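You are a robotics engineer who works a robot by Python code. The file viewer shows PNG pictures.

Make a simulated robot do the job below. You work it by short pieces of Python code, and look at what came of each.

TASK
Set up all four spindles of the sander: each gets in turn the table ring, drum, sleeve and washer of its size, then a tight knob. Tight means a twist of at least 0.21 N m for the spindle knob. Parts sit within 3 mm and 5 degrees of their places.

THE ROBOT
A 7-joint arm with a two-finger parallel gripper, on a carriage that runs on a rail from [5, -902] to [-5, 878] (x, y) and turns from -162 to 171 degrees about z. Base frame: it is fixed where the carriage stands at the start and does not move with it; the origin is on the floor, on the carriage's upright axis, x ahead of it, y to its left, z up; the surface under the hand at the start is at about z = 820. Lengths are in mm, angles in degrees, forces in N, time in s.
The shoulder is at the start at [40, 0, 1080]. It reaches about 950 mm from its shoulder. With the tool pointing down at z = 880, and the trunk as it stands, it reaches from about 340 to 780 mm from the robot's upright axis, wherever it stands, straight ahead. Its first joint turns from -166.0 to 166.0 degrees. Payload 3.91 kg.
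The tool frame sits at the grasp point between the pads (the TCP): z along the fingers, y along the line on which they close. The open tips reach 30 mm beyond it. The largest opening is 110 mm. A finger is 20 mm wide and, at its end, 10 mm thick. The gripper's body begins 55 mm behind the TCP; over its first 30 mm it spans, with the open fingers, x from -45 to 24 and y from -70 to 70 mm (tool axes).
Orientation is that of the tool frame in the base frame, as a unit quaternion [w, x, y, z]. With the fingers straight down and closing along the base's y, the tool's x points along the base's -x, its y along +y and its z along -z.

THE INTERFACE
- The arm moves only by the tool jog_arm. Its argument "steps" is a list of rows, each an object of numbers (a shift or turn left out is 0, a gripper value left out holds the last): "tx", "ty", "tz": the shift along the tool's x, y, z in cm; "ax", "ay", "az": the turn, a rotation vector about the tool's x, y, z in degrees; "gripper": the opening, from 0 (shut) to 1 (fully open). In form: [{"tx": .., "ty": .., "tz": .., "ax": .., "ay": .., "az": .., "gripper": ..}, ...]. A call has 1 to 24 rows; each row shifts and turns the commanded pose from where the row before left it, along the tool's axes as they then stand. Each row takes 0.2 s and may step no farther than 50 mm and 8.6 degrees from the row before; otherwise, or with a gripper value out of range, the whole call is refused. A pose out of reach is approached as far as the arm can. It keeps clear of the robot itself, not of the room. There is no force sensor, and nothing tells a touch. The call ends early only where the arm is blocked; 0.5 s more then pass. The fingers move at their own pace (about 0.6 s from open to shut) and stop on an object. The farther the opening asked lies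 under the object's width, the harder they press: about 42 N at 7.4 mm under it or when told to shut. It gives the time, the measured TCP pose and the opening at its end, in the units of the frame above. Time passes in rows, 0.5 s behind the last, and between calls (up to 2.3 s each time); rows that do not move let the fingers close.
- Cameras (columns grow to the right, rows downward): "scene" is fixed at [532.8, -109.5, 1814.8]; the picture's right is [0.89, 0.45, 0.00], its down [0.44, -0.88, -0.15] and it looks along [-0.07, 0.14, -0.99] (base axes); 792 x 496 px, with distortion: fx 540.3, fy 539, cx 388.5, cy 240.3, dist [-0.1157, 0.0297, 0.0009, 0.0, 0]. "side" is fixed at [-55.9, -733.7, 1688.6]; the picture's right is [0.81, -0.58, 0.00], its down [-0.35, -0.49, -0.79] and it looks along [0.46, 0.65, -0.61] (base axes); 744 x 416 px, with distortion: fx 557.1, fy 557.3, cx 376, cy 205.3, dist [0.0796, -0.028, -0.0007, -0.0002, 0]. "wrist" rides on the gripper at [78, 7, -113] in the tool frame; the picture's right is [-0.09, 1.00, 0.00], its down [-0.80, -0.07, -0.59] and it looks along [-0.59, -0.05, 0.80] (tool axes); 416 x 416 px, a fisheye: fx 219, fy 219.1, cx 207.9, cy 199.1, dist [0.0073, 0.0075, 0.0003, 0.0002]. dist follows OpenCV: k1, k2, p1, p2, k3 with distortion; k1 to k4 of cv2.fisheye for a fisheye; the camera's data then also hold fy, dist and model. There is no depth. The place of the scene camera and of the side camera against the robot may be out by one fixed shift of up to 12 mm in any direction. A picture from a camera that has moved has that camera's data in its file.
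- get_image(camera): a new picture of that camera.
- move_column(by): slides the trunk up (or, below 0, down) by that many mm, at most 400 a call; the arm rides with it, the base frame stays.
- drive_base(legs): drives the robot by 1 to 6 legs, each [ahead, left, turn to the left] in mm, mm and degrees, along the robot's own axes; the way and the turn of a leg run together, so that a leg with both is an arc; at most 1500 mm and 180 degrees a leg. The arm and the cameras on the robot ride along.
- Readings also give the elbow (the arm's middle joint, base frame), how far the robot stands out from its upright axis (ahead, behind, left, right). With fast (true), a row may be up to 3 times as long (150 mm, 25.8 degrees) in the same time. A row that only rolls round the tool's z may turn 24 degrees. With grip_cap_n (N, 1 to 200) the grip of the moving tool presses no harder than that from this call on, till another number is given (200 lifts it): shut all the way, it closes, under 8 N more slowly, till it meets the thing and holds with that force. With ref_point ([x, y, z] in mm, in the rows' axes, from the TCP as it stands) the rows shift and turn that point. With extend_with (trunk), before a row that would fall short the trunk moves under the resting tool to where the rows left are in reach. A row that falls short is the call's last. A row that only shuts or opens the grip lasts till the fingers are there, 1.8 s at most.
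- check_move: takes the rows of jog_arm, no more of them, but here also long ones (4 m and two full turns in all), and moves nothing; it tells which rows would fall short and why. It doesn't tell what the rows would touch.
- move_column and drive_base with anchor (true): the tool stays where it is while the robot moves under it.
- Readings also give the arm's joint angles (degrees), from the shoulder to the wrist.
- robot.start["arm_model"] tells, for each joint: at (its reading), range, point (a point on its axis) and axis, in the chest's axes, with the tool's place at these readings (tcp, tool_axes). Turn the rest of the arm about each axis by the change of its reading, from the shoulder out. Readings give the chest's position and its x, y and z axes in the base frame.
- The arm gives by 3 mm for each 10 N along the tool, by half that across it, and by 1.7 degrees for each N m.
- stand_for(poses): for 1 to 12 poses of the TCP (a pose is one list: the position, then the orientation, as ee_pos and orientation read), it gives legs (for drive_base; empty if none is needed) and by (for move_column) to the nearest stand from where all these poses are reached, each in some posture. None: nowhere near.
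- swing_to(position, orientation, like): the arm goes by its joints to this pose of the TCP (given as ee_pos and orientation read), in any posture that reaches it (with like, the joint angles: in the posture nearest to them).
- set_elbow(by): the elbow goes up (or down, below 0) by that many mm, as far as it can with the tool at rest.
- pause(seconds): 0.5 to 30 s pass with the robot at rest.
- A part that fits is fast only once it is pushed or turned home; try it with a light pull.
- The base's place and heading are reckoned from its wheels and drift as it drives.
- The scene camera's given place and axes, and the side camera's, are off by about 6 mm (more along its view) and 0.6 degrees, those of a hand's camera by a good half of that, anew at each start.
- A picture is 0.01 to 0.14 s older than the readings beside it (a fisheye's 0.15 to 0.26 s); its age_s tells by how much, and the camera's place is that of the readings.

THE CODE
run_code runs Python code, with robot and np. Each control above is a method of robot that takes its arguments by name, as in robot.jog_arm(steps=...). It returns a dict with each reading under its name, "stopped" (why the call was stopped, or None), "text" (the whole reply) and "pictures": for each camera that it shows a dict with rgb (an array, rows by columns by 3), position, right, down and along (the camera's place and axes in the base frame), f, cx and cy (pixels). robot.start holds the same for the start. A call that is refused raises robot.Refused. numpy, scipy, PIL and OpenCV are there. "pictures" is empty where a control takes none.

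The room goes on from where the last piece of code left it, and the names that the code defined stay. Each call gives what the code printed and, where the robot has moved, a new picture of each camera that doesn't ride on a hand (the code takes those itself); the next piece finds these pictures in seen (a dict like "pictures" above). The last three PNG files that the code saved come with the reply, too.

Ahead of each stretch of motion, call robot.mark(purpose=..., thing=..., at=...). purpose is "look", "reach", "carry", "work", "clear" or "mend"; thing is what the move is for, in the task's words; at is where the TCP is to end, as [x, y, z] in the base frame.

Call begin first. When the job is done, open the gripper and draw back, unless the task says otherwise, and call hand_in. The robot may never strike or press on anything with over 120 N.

Request:
begin()

```text
The code runs in /workdir/runs/start0.
t: 0.0
ee_pos: [471.5, 208.6, 1169.8]
orientation: [-0.001, 0.0, 1.0, 0.0]
gripper_width: 109.9
joint angles: [0.2, 15.0, 31.6, 93.4, -8.1, 73.9, 32.8]
elbow: [171.0, 18.4, 1437.4]
trunk travel left (down, up): [-525.0, 65.0]
robot x, y, heading: [-4.1, 1.2, -0.1]
stands out: [526.0, 209.0, 1088.0, 1113.0]
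chest position: [0.3, 0.6, 1081.0]
chest axes: [[1.0, 0.0, 0.0], [0.0, 1.0, 0.0], [0.0, 0.0, 1.0]]
at 0 s; pictures: scene, side
```

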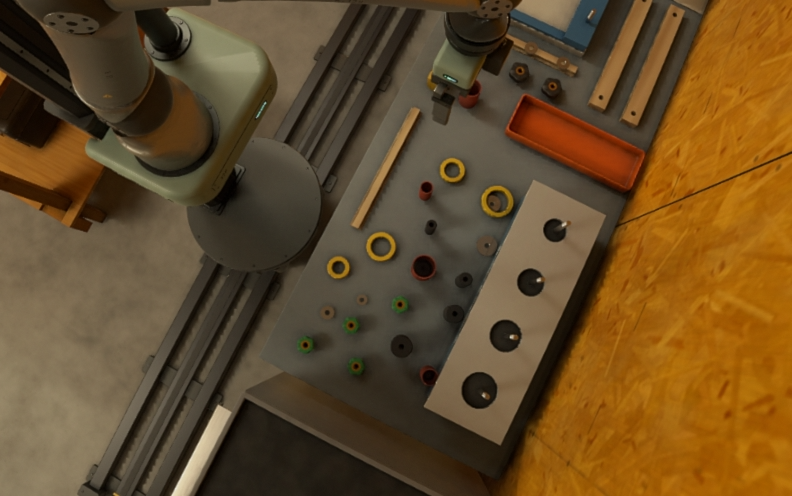

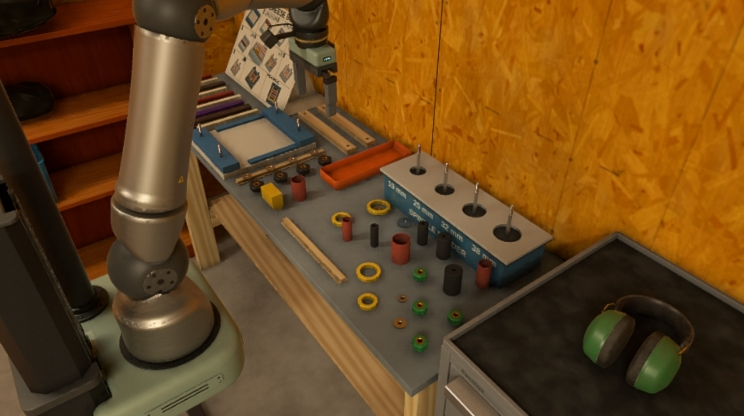

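```python
import cv2, json
from PIL import Image
print({k:v for k,v in robot.start.items() if k not in ('pictures',)})
P=robot.start['pictures']
for k,v in P.items():
    print(k,{a:b for a,b in v.items() if a!='rgb'})
w=robot.get_image(camera='wrist')
print(w.keys())
for k,v in w['pictures'].items():
    print(k,{a:b for a,b in v.items() if a!='rgb'})
def save(name,rgb,box=None,s=1):
    if box is not None:
        rgb=rgb[box[1]:box[3],box[0]:box[2]]
    if s!=1: rgb=cv2.resize(rgb,None,fx=s,fy=s,interpolation=cv2.INTER_CUBIC)
    Image.fromarray(rgb).save(name)
save('a.png',P['scene']['rgb'],(280,130,620,460),4)
save('b.png',P['side']['rgb'],(240,130,570,380),4)
save('c.png',w['pictures']['wrist']['rgb'],None,2)
```

```text
{'stopped': None, 'text': 't: 0.0\nee_pos: [471.5, 208.6, 1169.8]\norientation: [-0.001, 0.0, 1.0, 0.0]\ngripper_width: 109.9\njoint angles: [0.2, 15.0, 31.6, 93.4, -8.1, 73.9, 32.8]\nelbow: [171.0, 18.4, 1437.4]\ntrunk travel left (down, up): [-525.0, 65.0]\nrobot x, y, heading: [-4.1, 1.2, -0.1]\nstands out: [526.0, 209.0, 1088.0, 1113.0]\nchest position: [0.3, 0.6, 1081.0]\nchest axes: [[1.0, 0.0, 0.0], [0.0, 1.0, 0.0], [0.0, 0.0, 1.0]]', 't': 0.0, 'ee_pos': [471.5, 208.6, 1169.8], 'orientation': [-0.001, 0.0, 1.0, 0.0], 'gripper_width': 109.9, 'joint angles': [0.2, 15.0, 31.6, 93.4, -8.1, 73.9, 32.8], 'elbow': [171.0, 18.4, 1437.4], 'trunk travel left (down, up)': [-525.0, 65.0], 'robot x, y, heading': [-4.1, 1.2, -0.1], 'stands out': [526.0, 209.0, 1088.0, 1113.0], 'chest position': [0.3, 0.6, 1081.0], 'chest axes': [[1.0, 0.0, 0.0], [0.0, 1.0, 0.0], [0.0, 0.0, 1.0]], 'arm_model': {'at': [0.23, 15.04, 31.64, 93.36, -8.14, 73.89, 32.83], 'range': [[-164.0, 164.0], [-84.0, 118.0], [-147.0, 147.0], [2.0, 147.0], [-164.0, 164.0], [-115.0, 115.0],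 [-172.0, 172.0]], 'point': [[40.0, 0.0, -160.0], [40.0, 0.0, 0.0], [69.6, -0.1, 110.1], [169.8, 19.3, 358.6], [274.4, 80.4, 362.7], [472.2, 207.8, 294.8], [472.2, 207.8, 224.8]], 'axis': [[0.0, 0.0, -1.0], [0.0041, 1.0, 0.0], [0.2595, -0.0011, 0.9657], [-0.5031, 0.8534, 0.1361], [0.8077, 0.5204, -0.2771], [-0.5416, 0.8406, 0.0001], [0.0003, 0.0003, -1.0]], 'slides': [False, False, False, False, False, False, False], 'tcp': [472.2, 207.8, 89.8], 'tool_axes': [[-1.0, 0.0006, -0.0003], [0.0006, 1.0, 0.0003], [0.0003, 0.0003, -1.0]]}}
scene {'position': array([ 532.8, -109.5, 1814.8]), 'right': array([0.893 , 0.4501, 0.    ]), 'down': array([ 0.4449, -0.8827, -0.1513]), 'along': array([-0.0681,  0.1351, -0.9885]), 'f': 540.3, 'cx': 388.5, 'cy': 240.3, 'fy': 539.0, 'dist': array([-0.1157,  0.0297,  0.0009,  0.    ,  0.    ]), 'model': 'radial', 'age_s': 0.112}
wrist {'position': array([ 392.3,  215.2, 1283.7]), 'right': array([ 8.94e-02,  9.96e-01, -1.00e-04]), 'down': array([ 0.8001, -0.0718,  0.5956]), 'along': array([ 0.5932, -0.0534, -0.8033]), 'f': 219.0, 'cx': 207.9, 'cy': 199.1, 'fy': 219.1, 'dist': array([0.0073, 0.0075, 0.0003, 0.0002]), 'model': 'fisheye', 'age_s': 0.226}
side {'position': array([ -55.9, -733.7, 1688.6]), 'right': array([ 0.8142, -0.5805,  0.    ]), 'down': array([-0.3526, -0.4945, -0.7944]), 'along': array([ 0.4612,  0.6468, -0.6074]), 'f': 557.1, 'cx': 376.0, 'cy': 205.3, 'fy': 557.3, 'dist': array([ 0.0796, -0.028 , -0.0007, -0.0002,  0.    ]), 'model': 'radial', 'age_s': 0.106}
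dict_keys(['stopped', 'text', 'taken', 'pictures'])
wrist {'position': array([ 392.3,  215.2, 1283.7]), 'right': array([ 8.94e-02,  9.96e-01, -1.00e-04]), 'down': array([ 0.8001, -0.0718,  0.5956]), 'along': array([ 0.5932, -0.0534, -0.8033]), 'f': 219.0, 'cx': 207.9, 'cy': 199.1, 'fy': 219.1, 'dist': array([0.0073, 0.0075, 0.0003, 0.0002]), 'model': 'fisheye', 'age_s': 0.226}
at 0 s; pictures: a.png, b.png, c.png
```

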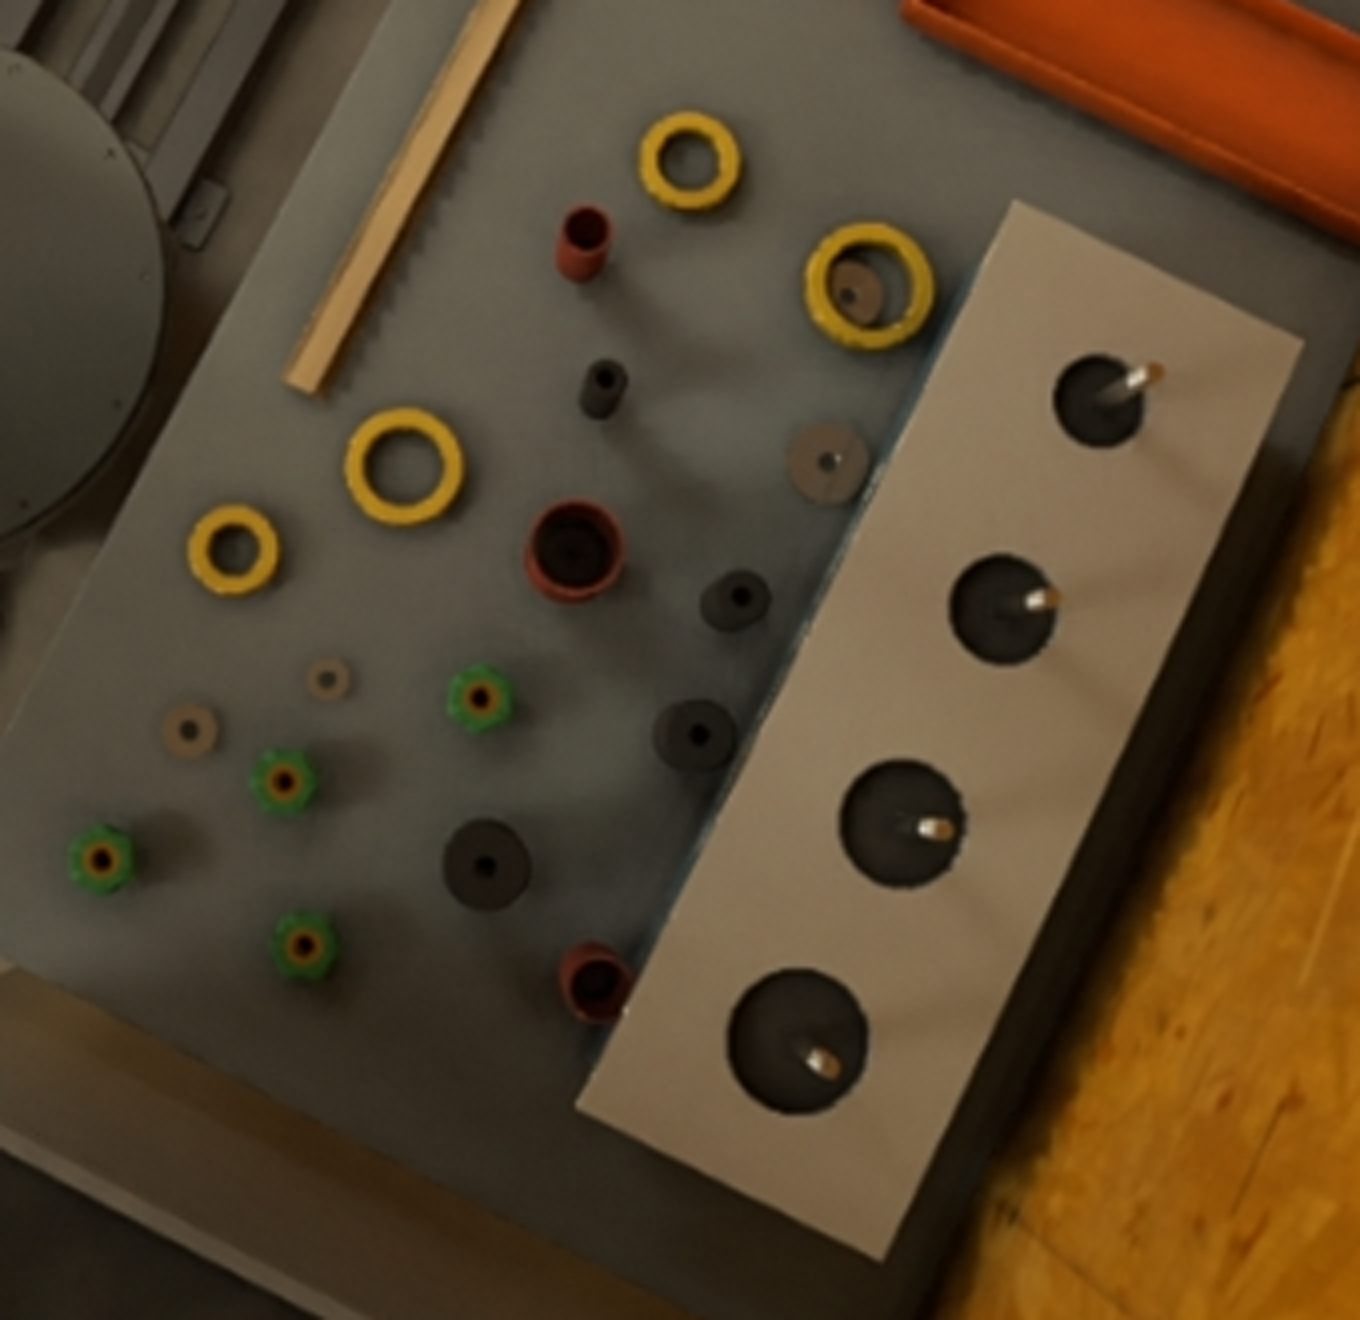

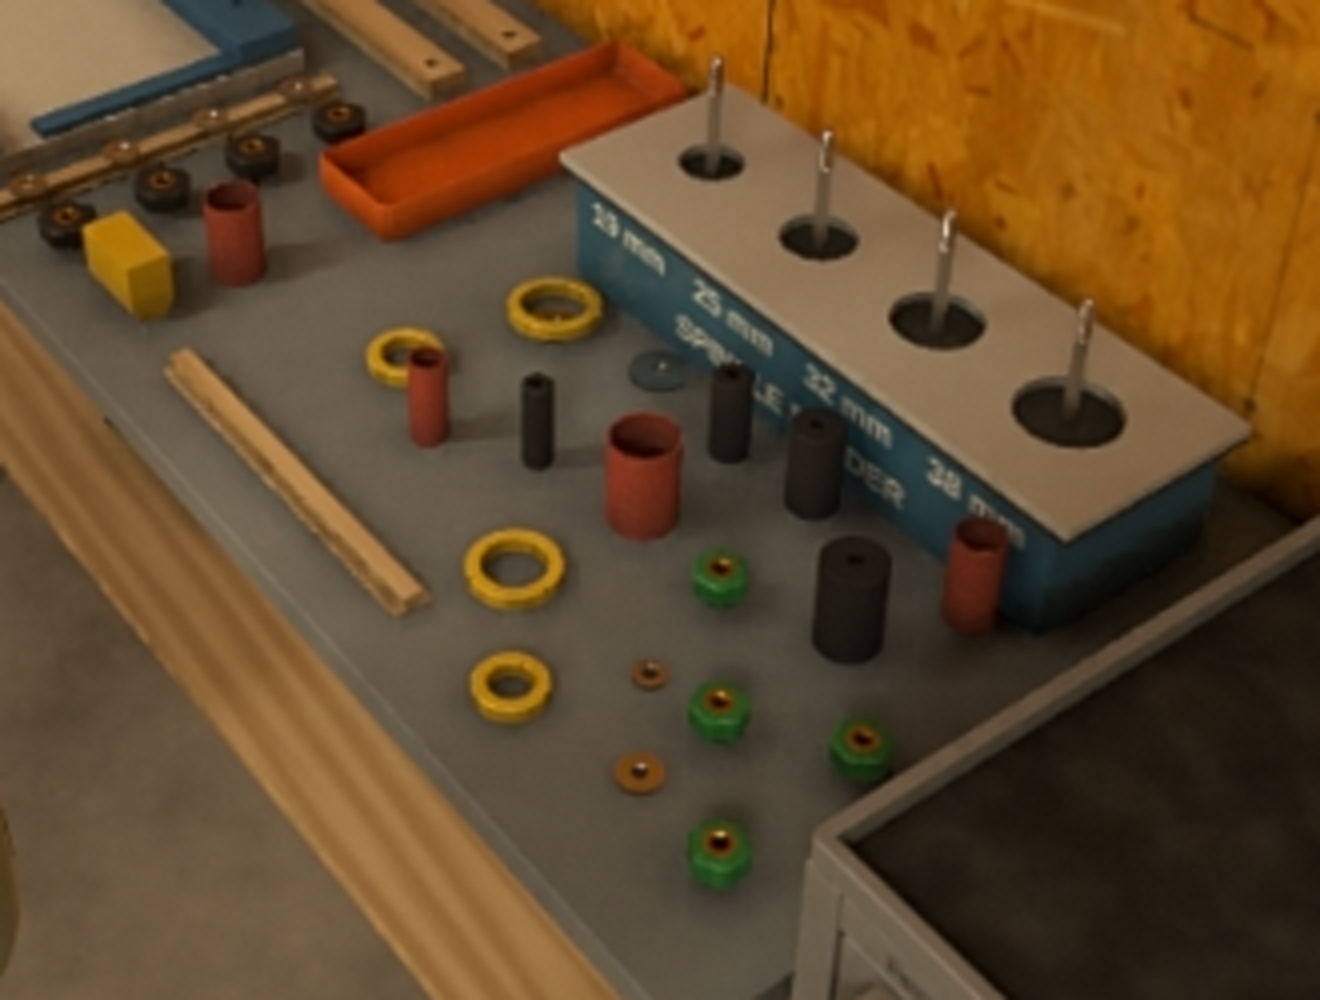

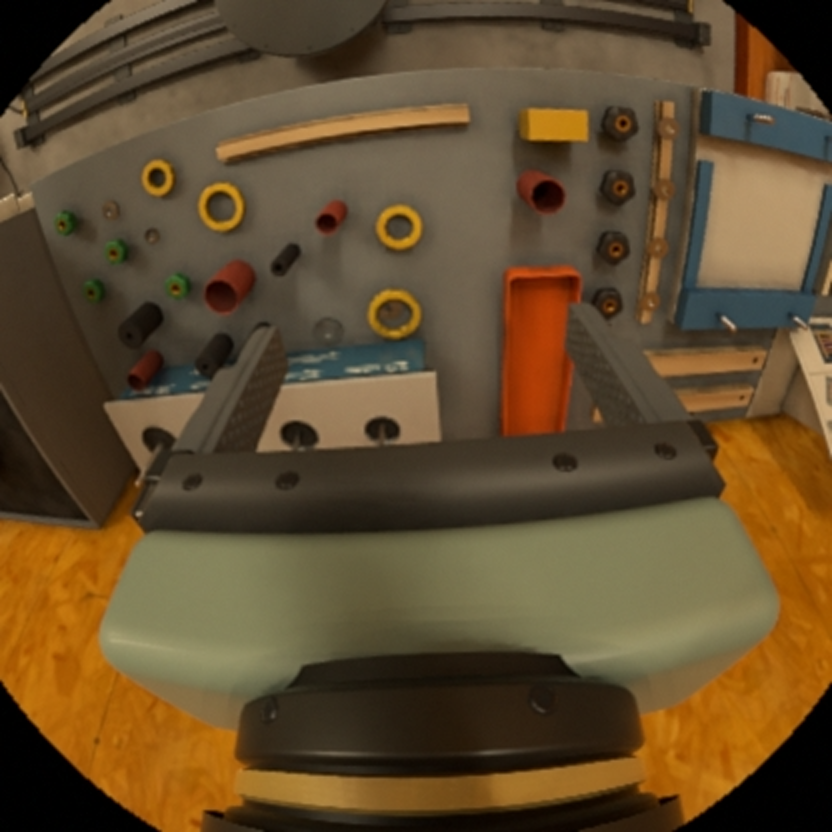

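```python
from scipy.spatial.transform import Rotation as Rot
from scipy.optimize import least_squares
def camR(c): return np.array([c['right'],c['down'],c['along']],float)
def proj(c,X):
    X=np.atleast_2d(np.asarray(X,float))
    p=(X-c['position'])@camR(c).T
    d=c['dist']
    if c['model']=='fisheye':
        r=np.hypot(p[:,0],p[:,1]); th=np.arctan2(r,p[:,2])
        td=th*(1+d[0]*th**2+d[1]*th**4+d[2]*th**6+d[3]*th**8)
        x=p[:,0]/np.maximum(r,1e-9)*td; y=p[:,1]/np.maximum(r,1e-9)*td
    else:
        a=p[:,0]/p[:,2]; b=p[:,1]/p[:,2]; r2=a*a+b*b
        k=1+d[0]*r2+d[1]*r2**2+d[4]*r2**3
        x=a*k+2*d[2]*a*b+d[3]*(r2+2*a*a); y=b*k+d[2]*(r2+2*b*b)+2*d[3]*a*b
    return np.c_[x*c['f']+c['cx'],y*c['fy']+c['cy']]
def ray(c,uv):
    uv=np.atleast_2d(np.asarray(uv,float))
    x=(uv[:,0]-c['cx'])/c['f']; y=(uv[:,1]-c['cy'])/c['fy']; d=c['dist']
    if c['model']=='fisheye':
        td=np.hypot(x,y); th=td.copy()
        for i in range(20): th=td/(1+d[0]*th**2+d[1]*th**4+d[2]*th**6+d[3]*th**8)
        s=np.sin(th)/np.maximum(td,1e-9); p=np.c_[x*s,y*s,np.cos(th)]
    else:
        a=x.copy();b=y.copy()
        for i in range(30):
            r2=a*a+b*b;k=1+d[0]*r2+d[1]*r2**2+d[4]*r2**3
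            a=(x-2*d[2]*a*b-d[3]*(r2+2*a*a))/k; b=(y-d[2]*(r2+2*b*b)-2*d[3]*a*b)/k
        p=np.c_[a,b,np.ones_like(a)]; p/=np.linalg.norm(p,axis=1)[:,None]
    return p@camR(c)
def onz(c,uv,z):
    r=ray(c,uv); t=(z-c['position'][2])/r[:,2]
    return c['position']+r*t[:,None]
def tri(obs):
    A=np.zeros((3,3));b=np.zeros(3)
    for c,uv in obs:
        r=ray(c,uv)[0]; M=np.eye(3)-np.outer(r,r); A+=M;b+=M@c['position']
    X=np.linalg.solve(A,b)
    return X,[np.round(proj(c,X)[0]-uv,2) for c,uv in obs]
def avg(cam,n=8):
    L=[robot.get_image(camera=cam)['pictures'][cam] for i in range(n)]
    c=dict(L[-1]); c['rgb']=np.mean([l['rgb'].astype(float) for l in L],0).round().astype(np.uint8)
    c['sd']=np.std([l['rgb'].astype(float) for l in L],0).mean()
    return c
S0=avg('scene');D0=avg('side');W0=avg('wrist')
print(S0['sd'],D0['sd'],W0['sd'])
def bright(rgb,g=0.7): return (255*(rgb/255.)**g).astype(np.uint8)
save('a.png',bright(S0['rgb']),(280,130,620,460),4)
save('b.png',bright(D0['rgb']),(240,130,570,380),4)
save('c.png',bright(W0['rgb']),(10,30,340,250),4)
np.set_printoptions(precision=1,suppress=True,linewidth=160)
s=lambda u,v:np.array([280+(u+.5)/4-.5,130+(v+.5)/4-.5])
d=lambda u,v:np.array([240+(u+.5)/4-.5,130+(v+.5)/4-.5])
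for n,a,b in [('tip19',(1156,371),(717,60)),('tip25',(1052,598),(828,134)),('tip32',(945,829),(949,214)),('tip38',(830,1068),(1087,303)),
 ('c1',(1016,200),(560,157)),('c2',(576,1105),(1064,539)),('c3',(883,1261),(1251,430)),('k1',(480,697),(721,567)),('k2',(284,781),(720,701)),('k3',(101,859),(720,842)),('k4',(304,945),(863,738)),
 ('w19',(327,679),(650,671)),('w25',(189,730),(640,771)),('w38',(828,461),(660,368)),('d38',(485,866),(855,560)),('d32',(700,735),(818,424)),('d19',(605,379),(538,381))]:
    print(n,*tri([(S0,s(*a)),(D0,d(*b))]))
```

```text
0.6879442435370929 0.6794101313176977 2.4303792441371144
tip19 [717.3 163.8 973.8] [array([-0.8, -1.8]), array([1.3, 0.2])]
tip25 [717.   61.1 974.5] [array([-0.7, -1.6]), array([1.2, 0.1])]
tip32 [716.9 -39.5 975.2] [array([-0.6, -1.5]), array([1.1, 0. ])]
tip38 [ 716.4 -141.6  977. ] [array([-0.4, -1. ]), array([0.8, 0. ])]
c1 [648.1 232.5 891.8] [array([-0.6, -1.5]), array([1.2, 0.2])]
c2 [ 646.8 -206.3  895.9] [array([-0.1, -0.2]), array([0.2, 0. ])]
c3 [ 788.3 -206.4  899.2] [array([-0.2, -0.6]), array([0.5, 0. ])]
k1 [535.5 -70.1 830.6] [array([-0. , -0.1]), array([0.1, 0.1])]
k2 [ 473.9 -144.3  829. ] [array([0.1, 0.2]), array([-0.2,  0. ])]
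k3 [ 416.7 -213.5  828.6] [array([0.2, 0.6]), array([-0.6, -0. ])]
k4 [ 515.7 -205.7  830.3] [array([0.2, 0.5]), array([-0.5,  0. ])]
w19 [468.7 -93.9 810.5] [array([ 0., -0.]), array([0. , 0.1])]
w25 [ 422.8 -144.1  809.6] [array([0.1, 0.3]), array([-0.3,  0. ])]
w38 [631.6 104.5 809.9] [array([-0.3, -0.8]), array([0.7, 0.1])]
d38 [ 570.1 -136.   868.4] [array([ 0., -0.]), array([0. , 0.1])]
d32 [627.6 -42.6 868.6] [array([-0.3, -0.7]), array([0.6, 0.1])]
d19 [521.   80.5 868.2] [array([-0.3, -0.7]), array([0.6, 0.1])]
at 0 s; pictures: a.png, b.png, c.png
```

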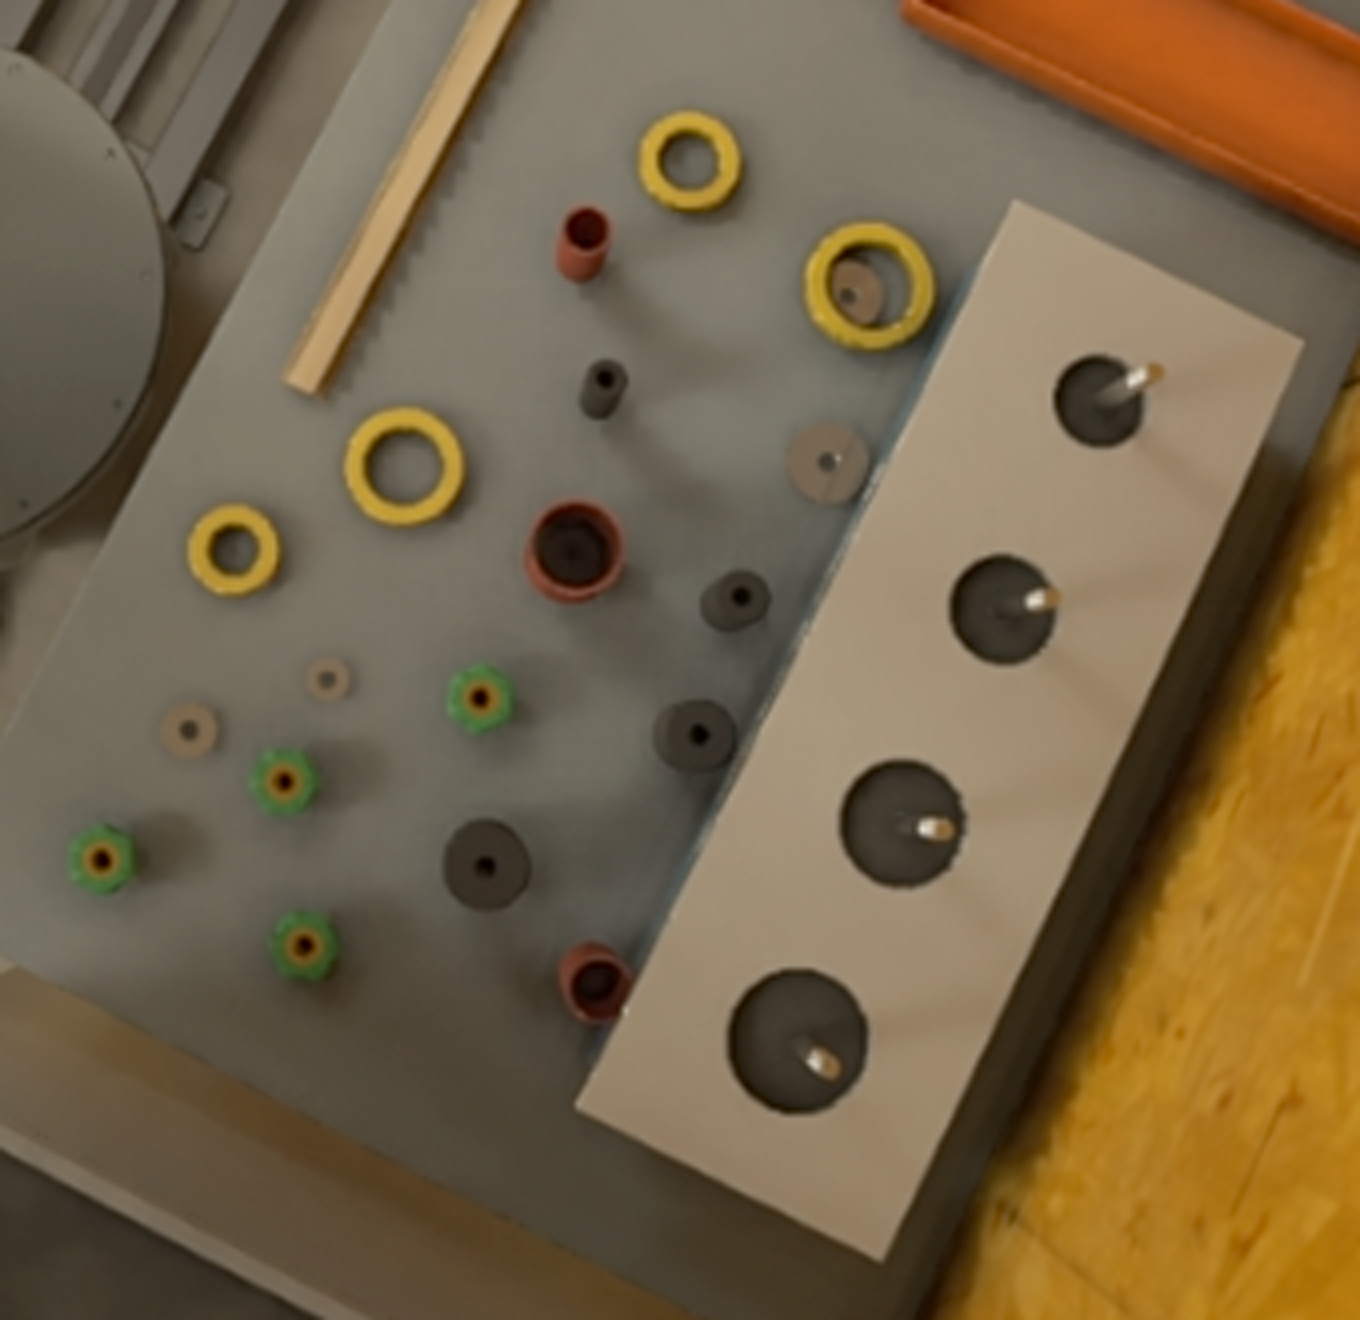

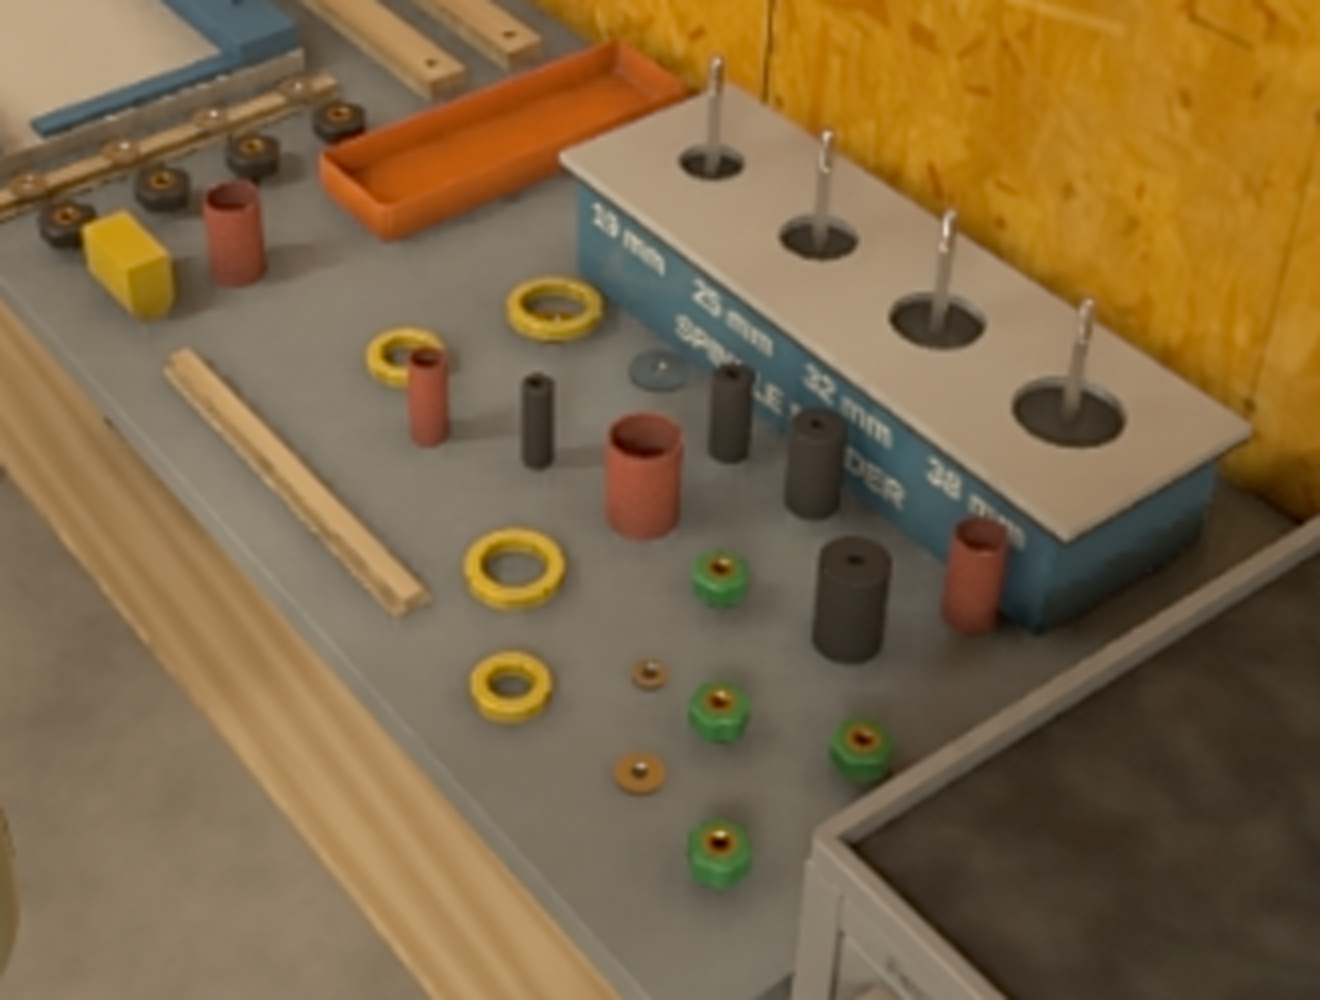

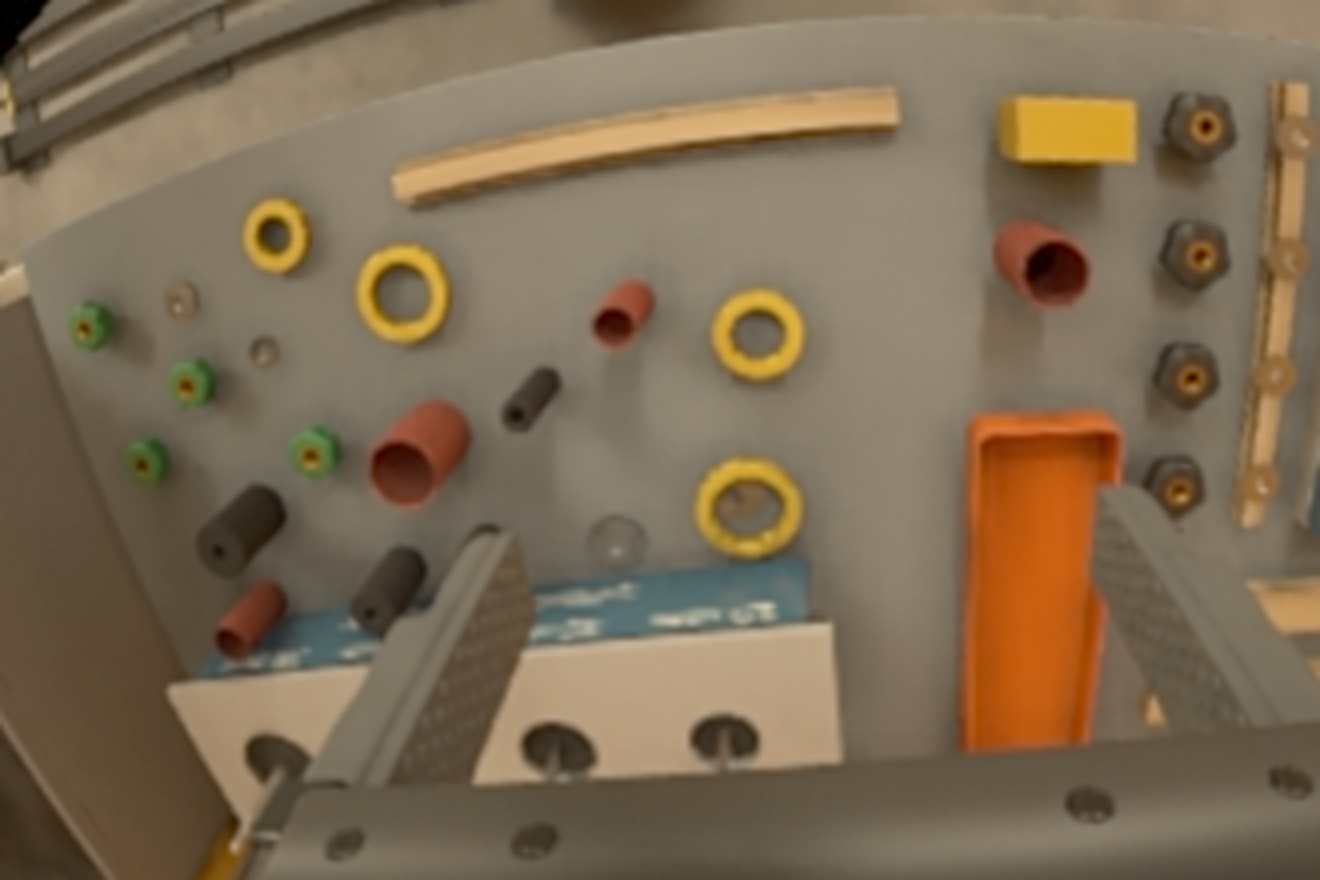

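```python
wv=lambda u,v:np.array([10+(u+.5)/4-.5,30+(v+.5)/4-.5])
def corr(c,p,local=False):
    c=dict(c); R=camR(c)
    if local:
        c['position']=c['position']+p[:3]@R
        R2=Rot.from_rotvec(np.radians(p[3:6])).as_matrix()@R
    else:
        c['position']=c['position']+p[:3]
        R2=R@Rot.from_rotvec(np.radians(p[3:6])).as_matrix().T
    c['right'],c['down'],c['along']=R2
    return c
pts={'tip19':((1156,371),(717,60),None),'tip25':((1052,598),(828,134),None),'tip32':((945,829),(949,214),None),'tip38':((830,1068),(1087,303),None),
'c1':((1016,200),(560,157),(832,623)),'c2':((576,1105),(1064,539),(167,687)),'c3':((883,1261),(1251,430),None),
'k1':((480,697),(721,567),(311,456)),'k2':((284,781),(720,701),(186,386)),'k3':((101,859),(720,842),(84,328)),'k4':((304,945),(863,738),(142,465)),
'w19':((327,679),(650,671),(263,351)),'w25':((189,730),(640,771),(181,300)),'w38':((828,461),(660,368),(617,543)),
'd38':((485,866),(855,560),(219,551)),'d32':((700,735),(818,424),(370,613)),'d19':((605,379),(538,381),(518,414)),
's19':((587,228),(428,358),(614,327)),'s38':((577,546),(646,434),(403,474)),'s25':((598,986),(980,533),(234,641)),
'r19':((233,550),(511,682),(275,235)),'r32':((404,465),(515,564),(402,294)),'r25':((690,159),(406,353),(758,335)),'r38':((870,285),(555,305),(749,510)),
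'h19':((1099,401),(711,161),(725,738)),'h25':((1003,609),(819,237),(558,748)),'h32':((902,823),(937,320),None),'h38':((798,1041),(1069,411),None)}
names=list(pts)
X0=np.array([tri([(S0,s(*pts[n][0])),(D0,d(*pts[n][1]))])[0] for n in names])
def res(p):
    cs=[corr(S0,p[:6]),corr(D0,p[6:12]),corr(W0,p[12:18],True)]
    sh=p[18:21]; X=p[21:].reshape(-1,3); r=[]
    for i,n in enumerate(names):
        for c,f,o in zip(cs,(s,d,wv),pts[n]):
            if o is not None: r+=list((proj(c,X[i])[0]-f(*o))/0.3)
    r+=list((p[:3]-sh)/5)+list(p[3:6]/0.4)+list((p[6:9]-sh)/5)+list(p[9:12]/0.4)+list(p[12:15]/2.5)+list(p[15:18]/0.25)+list(sh/6)
    z=lambda n:X[names.index(n),2]
    for g in (['c1','c2','c3','h19','h25','h32','h38'],['k1','k2','k3','k4'],['w19','w25','w38'],['d38','d32','d19'],['tip19','tip25','tip32','tip38']):
        m=np.mean([z(n) for n in g]); r+=[(z(n)-m)/0.3 for n in g]
    return np.array(r)
o=least_squares(res,np.r_[np.zeros(21),X0.ravel()],loss='soft_l1')
np.set_printoptions(precision=2)
print(o.x[:21],np.sqrt(np.mean(o.fun**2)))
X1=dict(zip(names,o.x[21:].reshape(-1,3)))
for n in names: print(n,X1[n])
CP=o.x[:18].copy()
Sc,Dc,Wc=corr(S0,CP[:6]),corr(D0,CP[6:12]),corr(W0,CP[12:18],True)
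save('a.png',bright(S0['rgb']),(380,0,560,150),6)
save('b.png',bright(D0['rgb']),(240,0,380,130),7)
save('c.png',bright(S0['rgb'],0.55),(160,180,720,496),2.5)
```

```text
[-1.13  0.52 -0.38 -0.72  0.01  0.26  0.49 -0.9  -0.23 -0.02  0.25 -0.59  0.03  0.05 -0.01  0.05 -0.43 -0.19 -0.24 -0.14 -0.23] 0.7026324982531417
tip19 [716.15 150.86 974.8 ]
tip25 [716.27  49.46 974.77]
tip32 [716.7  -50.35 974.74]
tip38 [ 716.71 -151.73  974.83]
c1 [645.28 215.82 899.46]
c2 [ 645.41 -216.92  899.61]
c3 [ 787.91 -217.02  899.57]
k1 [534.29 -82.26 833.92]
k2 [ 472.44 -156.2   833.88]
k3 [ 415.36 -224.77  833.85]
k4 [ 514.28 -216.89  833.84]
w19 [ 467.59 -106.    814.66]
w25 [ 421.65 -155.87  814.62]
w38 [629.44  90.16 814.54]
d38 [ 568.93 -147.31  871.18]
d32 [626.15 -54.93 871.22]
d19 [520.16  67.59 871.23]
s19 [482.57 124.97 870.42]
s38 [542.33  -4.91 871.37]
s25 [ 635.59 -170.68  869.68]
r19 [401.57 -72.83 819.99]
r32 [454.08  -2.09 819.82]
r25 [508.06 190.34 819.34]
r38 [610.95 173.89 820.39]
h19 [715.71 150.62 899.77]
h25 [715.96  49.67 899.72]
h32 [716.31 -51.08 899.73]
h38 [ 716.84 -151.78  899.75]
at 0 s; pictures: a.png, b.png, c.png
```

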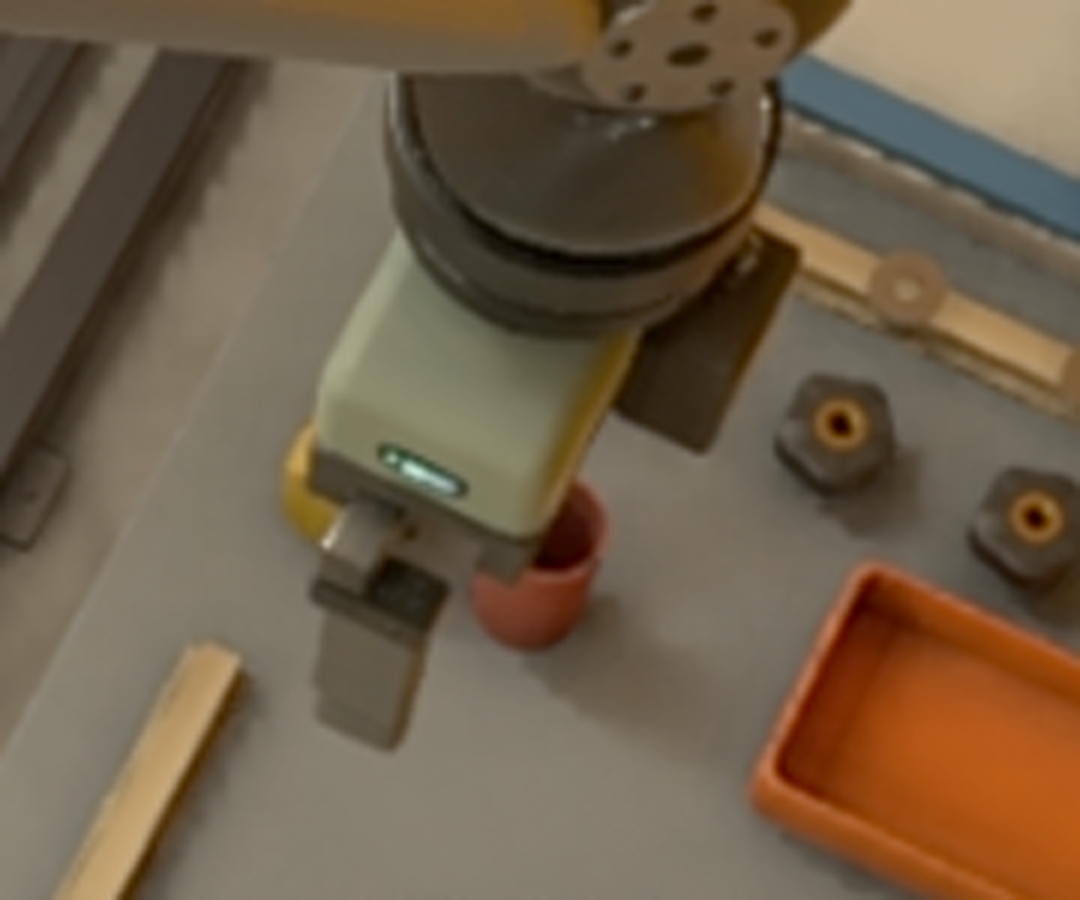

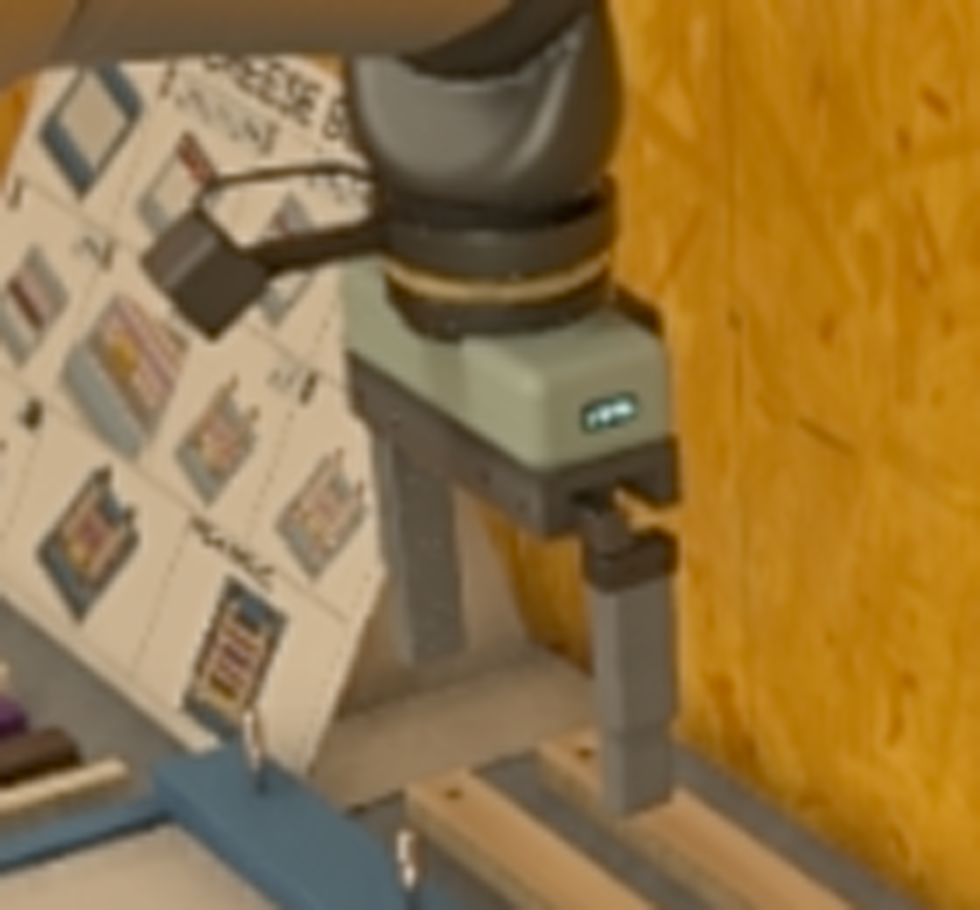

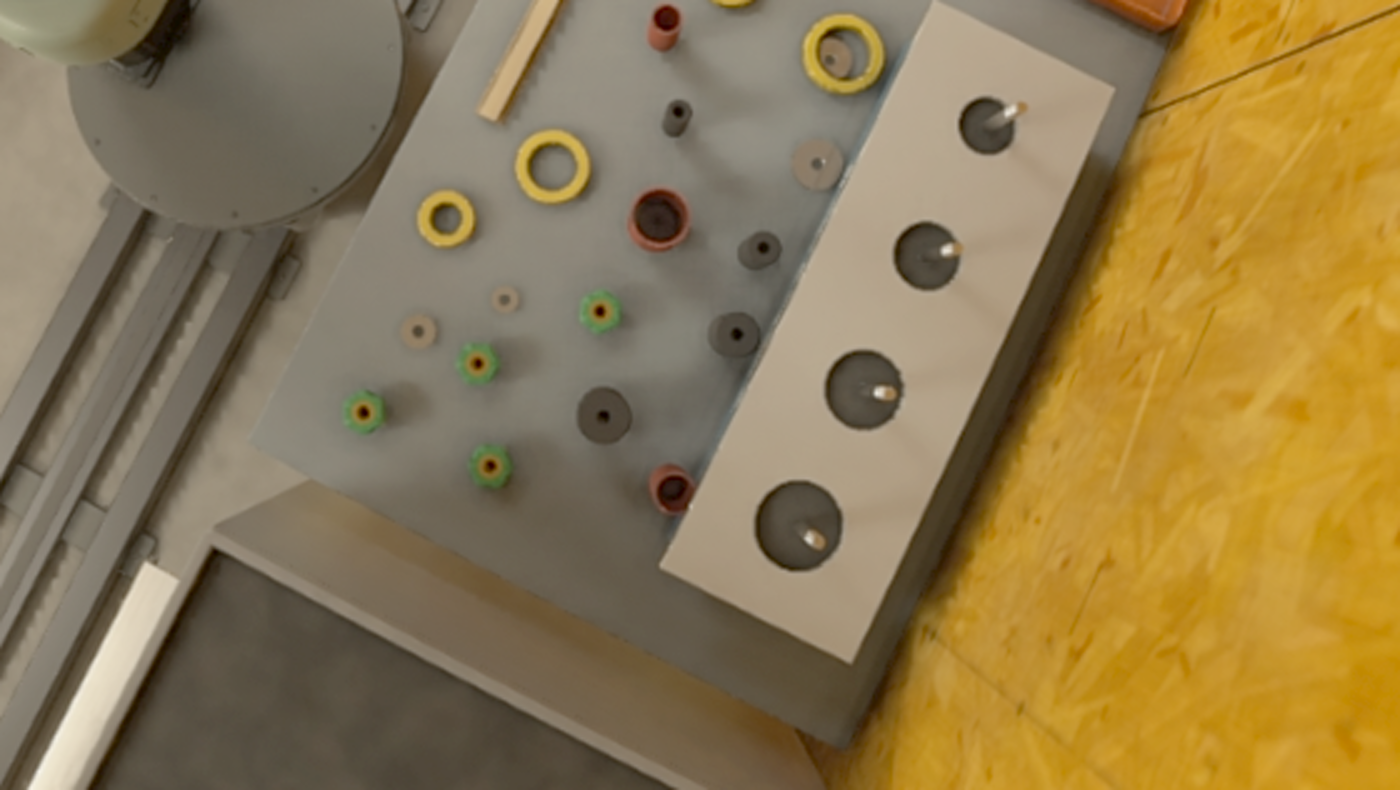

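```python
print('cab',tri([(Sc,np.array([245.3,390.9])),(Dc,np.array([444.2,336.7]))]))
# wall seam
a=onz(Sc,[[160+1250/2.5,180+66/2.5]],900)[0]; A=Sc['position']; b=onz(Dc,[[240+768/4,130+40/4]],900)[0]; B=Dc['position']
t=np.linalg.solve(np.c_[(a-A)[:2],-(b-B)[:2]],(B-A)[:2]); print('wall',A+(a-A)*t[0])
print('table back',onz(Sc,[[160+848/2.5,180+748/2.5],[160+1170/2.5,180+40/2.5],[160+250/2.5,180+442/2.5]],811))
# gripper overlay
def qR(q): return Rot.from_quat([q[1],q[2],q[3],q[0]]).as_matrix()
R0=qR(robot.start['orientation']); p0=np.array(robot.start['ee_pos'])
def overlay(c,polys,box,sc,name,g=0.7,col=(0,255,255)):
    im=cv2.resize(bright(c['rgb'],g)[box[1]:box[3],box[0]:box[2]],None,fx=sc,fy=sc,interpolation=cv2.INTER_CUBIC).copy()
    for P_ in polys:
        uv=(proj(c,P_)-box[:2]+.5)*sc-.5
        if len(uv)==1: cv2.drawMarker(im,tuple(np.round(uv[0]).astype(int)),col,cv2.MARKER_CROSS,10,1)
        else: cv2.polylines(im,[np.round(uv*16).astype(np.int32)],False,col,1,cv2.LINE_AA,4)
    if name: Image.fromarray(im).save(name)
    return im
def seg(a,b,n=8): return np.linspace(a,b,n)
def boxl(x0,x1,y0,y1,z0,z1):
    L=[]
    for x in (x0,x1):
        for y in (y0,y1): L.append(seg([x,y,z0],[x,y,z1]))
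    for z in (z0,z1):
        for x in (x0,x1): L.append(seg([x,y0,z],[x,y1,z]))
        for y in (y0,y1): L.append(seg([x0,y,z],[x1,y,z]))
    return L
G=boxl(-10,10,55,65,-55,30)+boxl(-10,10,-65,-55,-55,30)+boxl(-45,24,-70,70,-85,-55)+[np.array([[78,7,-113.]])]
GW=[g@R0.T+p0 for g in G]
overlay(Sc,GW,np.array((380,0,560,150)),6,'a.png');overlay(Dc,GW,np.array((240,0,380,130)),7,'b.png');overlay(Wc,GW,np.array((50,130,380,290)),4,'c.png');
```

```text
cab (array([ 381.7 , -317.89,  960.26]), [array([0.24, 0.72]), array([-0.72, -0.01])])
wall [ 768.18  161.21 1173.57]
table back [[ 838.6  -283.58  811.  ]
 [ 836.14  303.21  811.  ]
 [ 349.35 -285.9   811.  ]]
at 0 s; pictures: a.png, b.png, c.png
```

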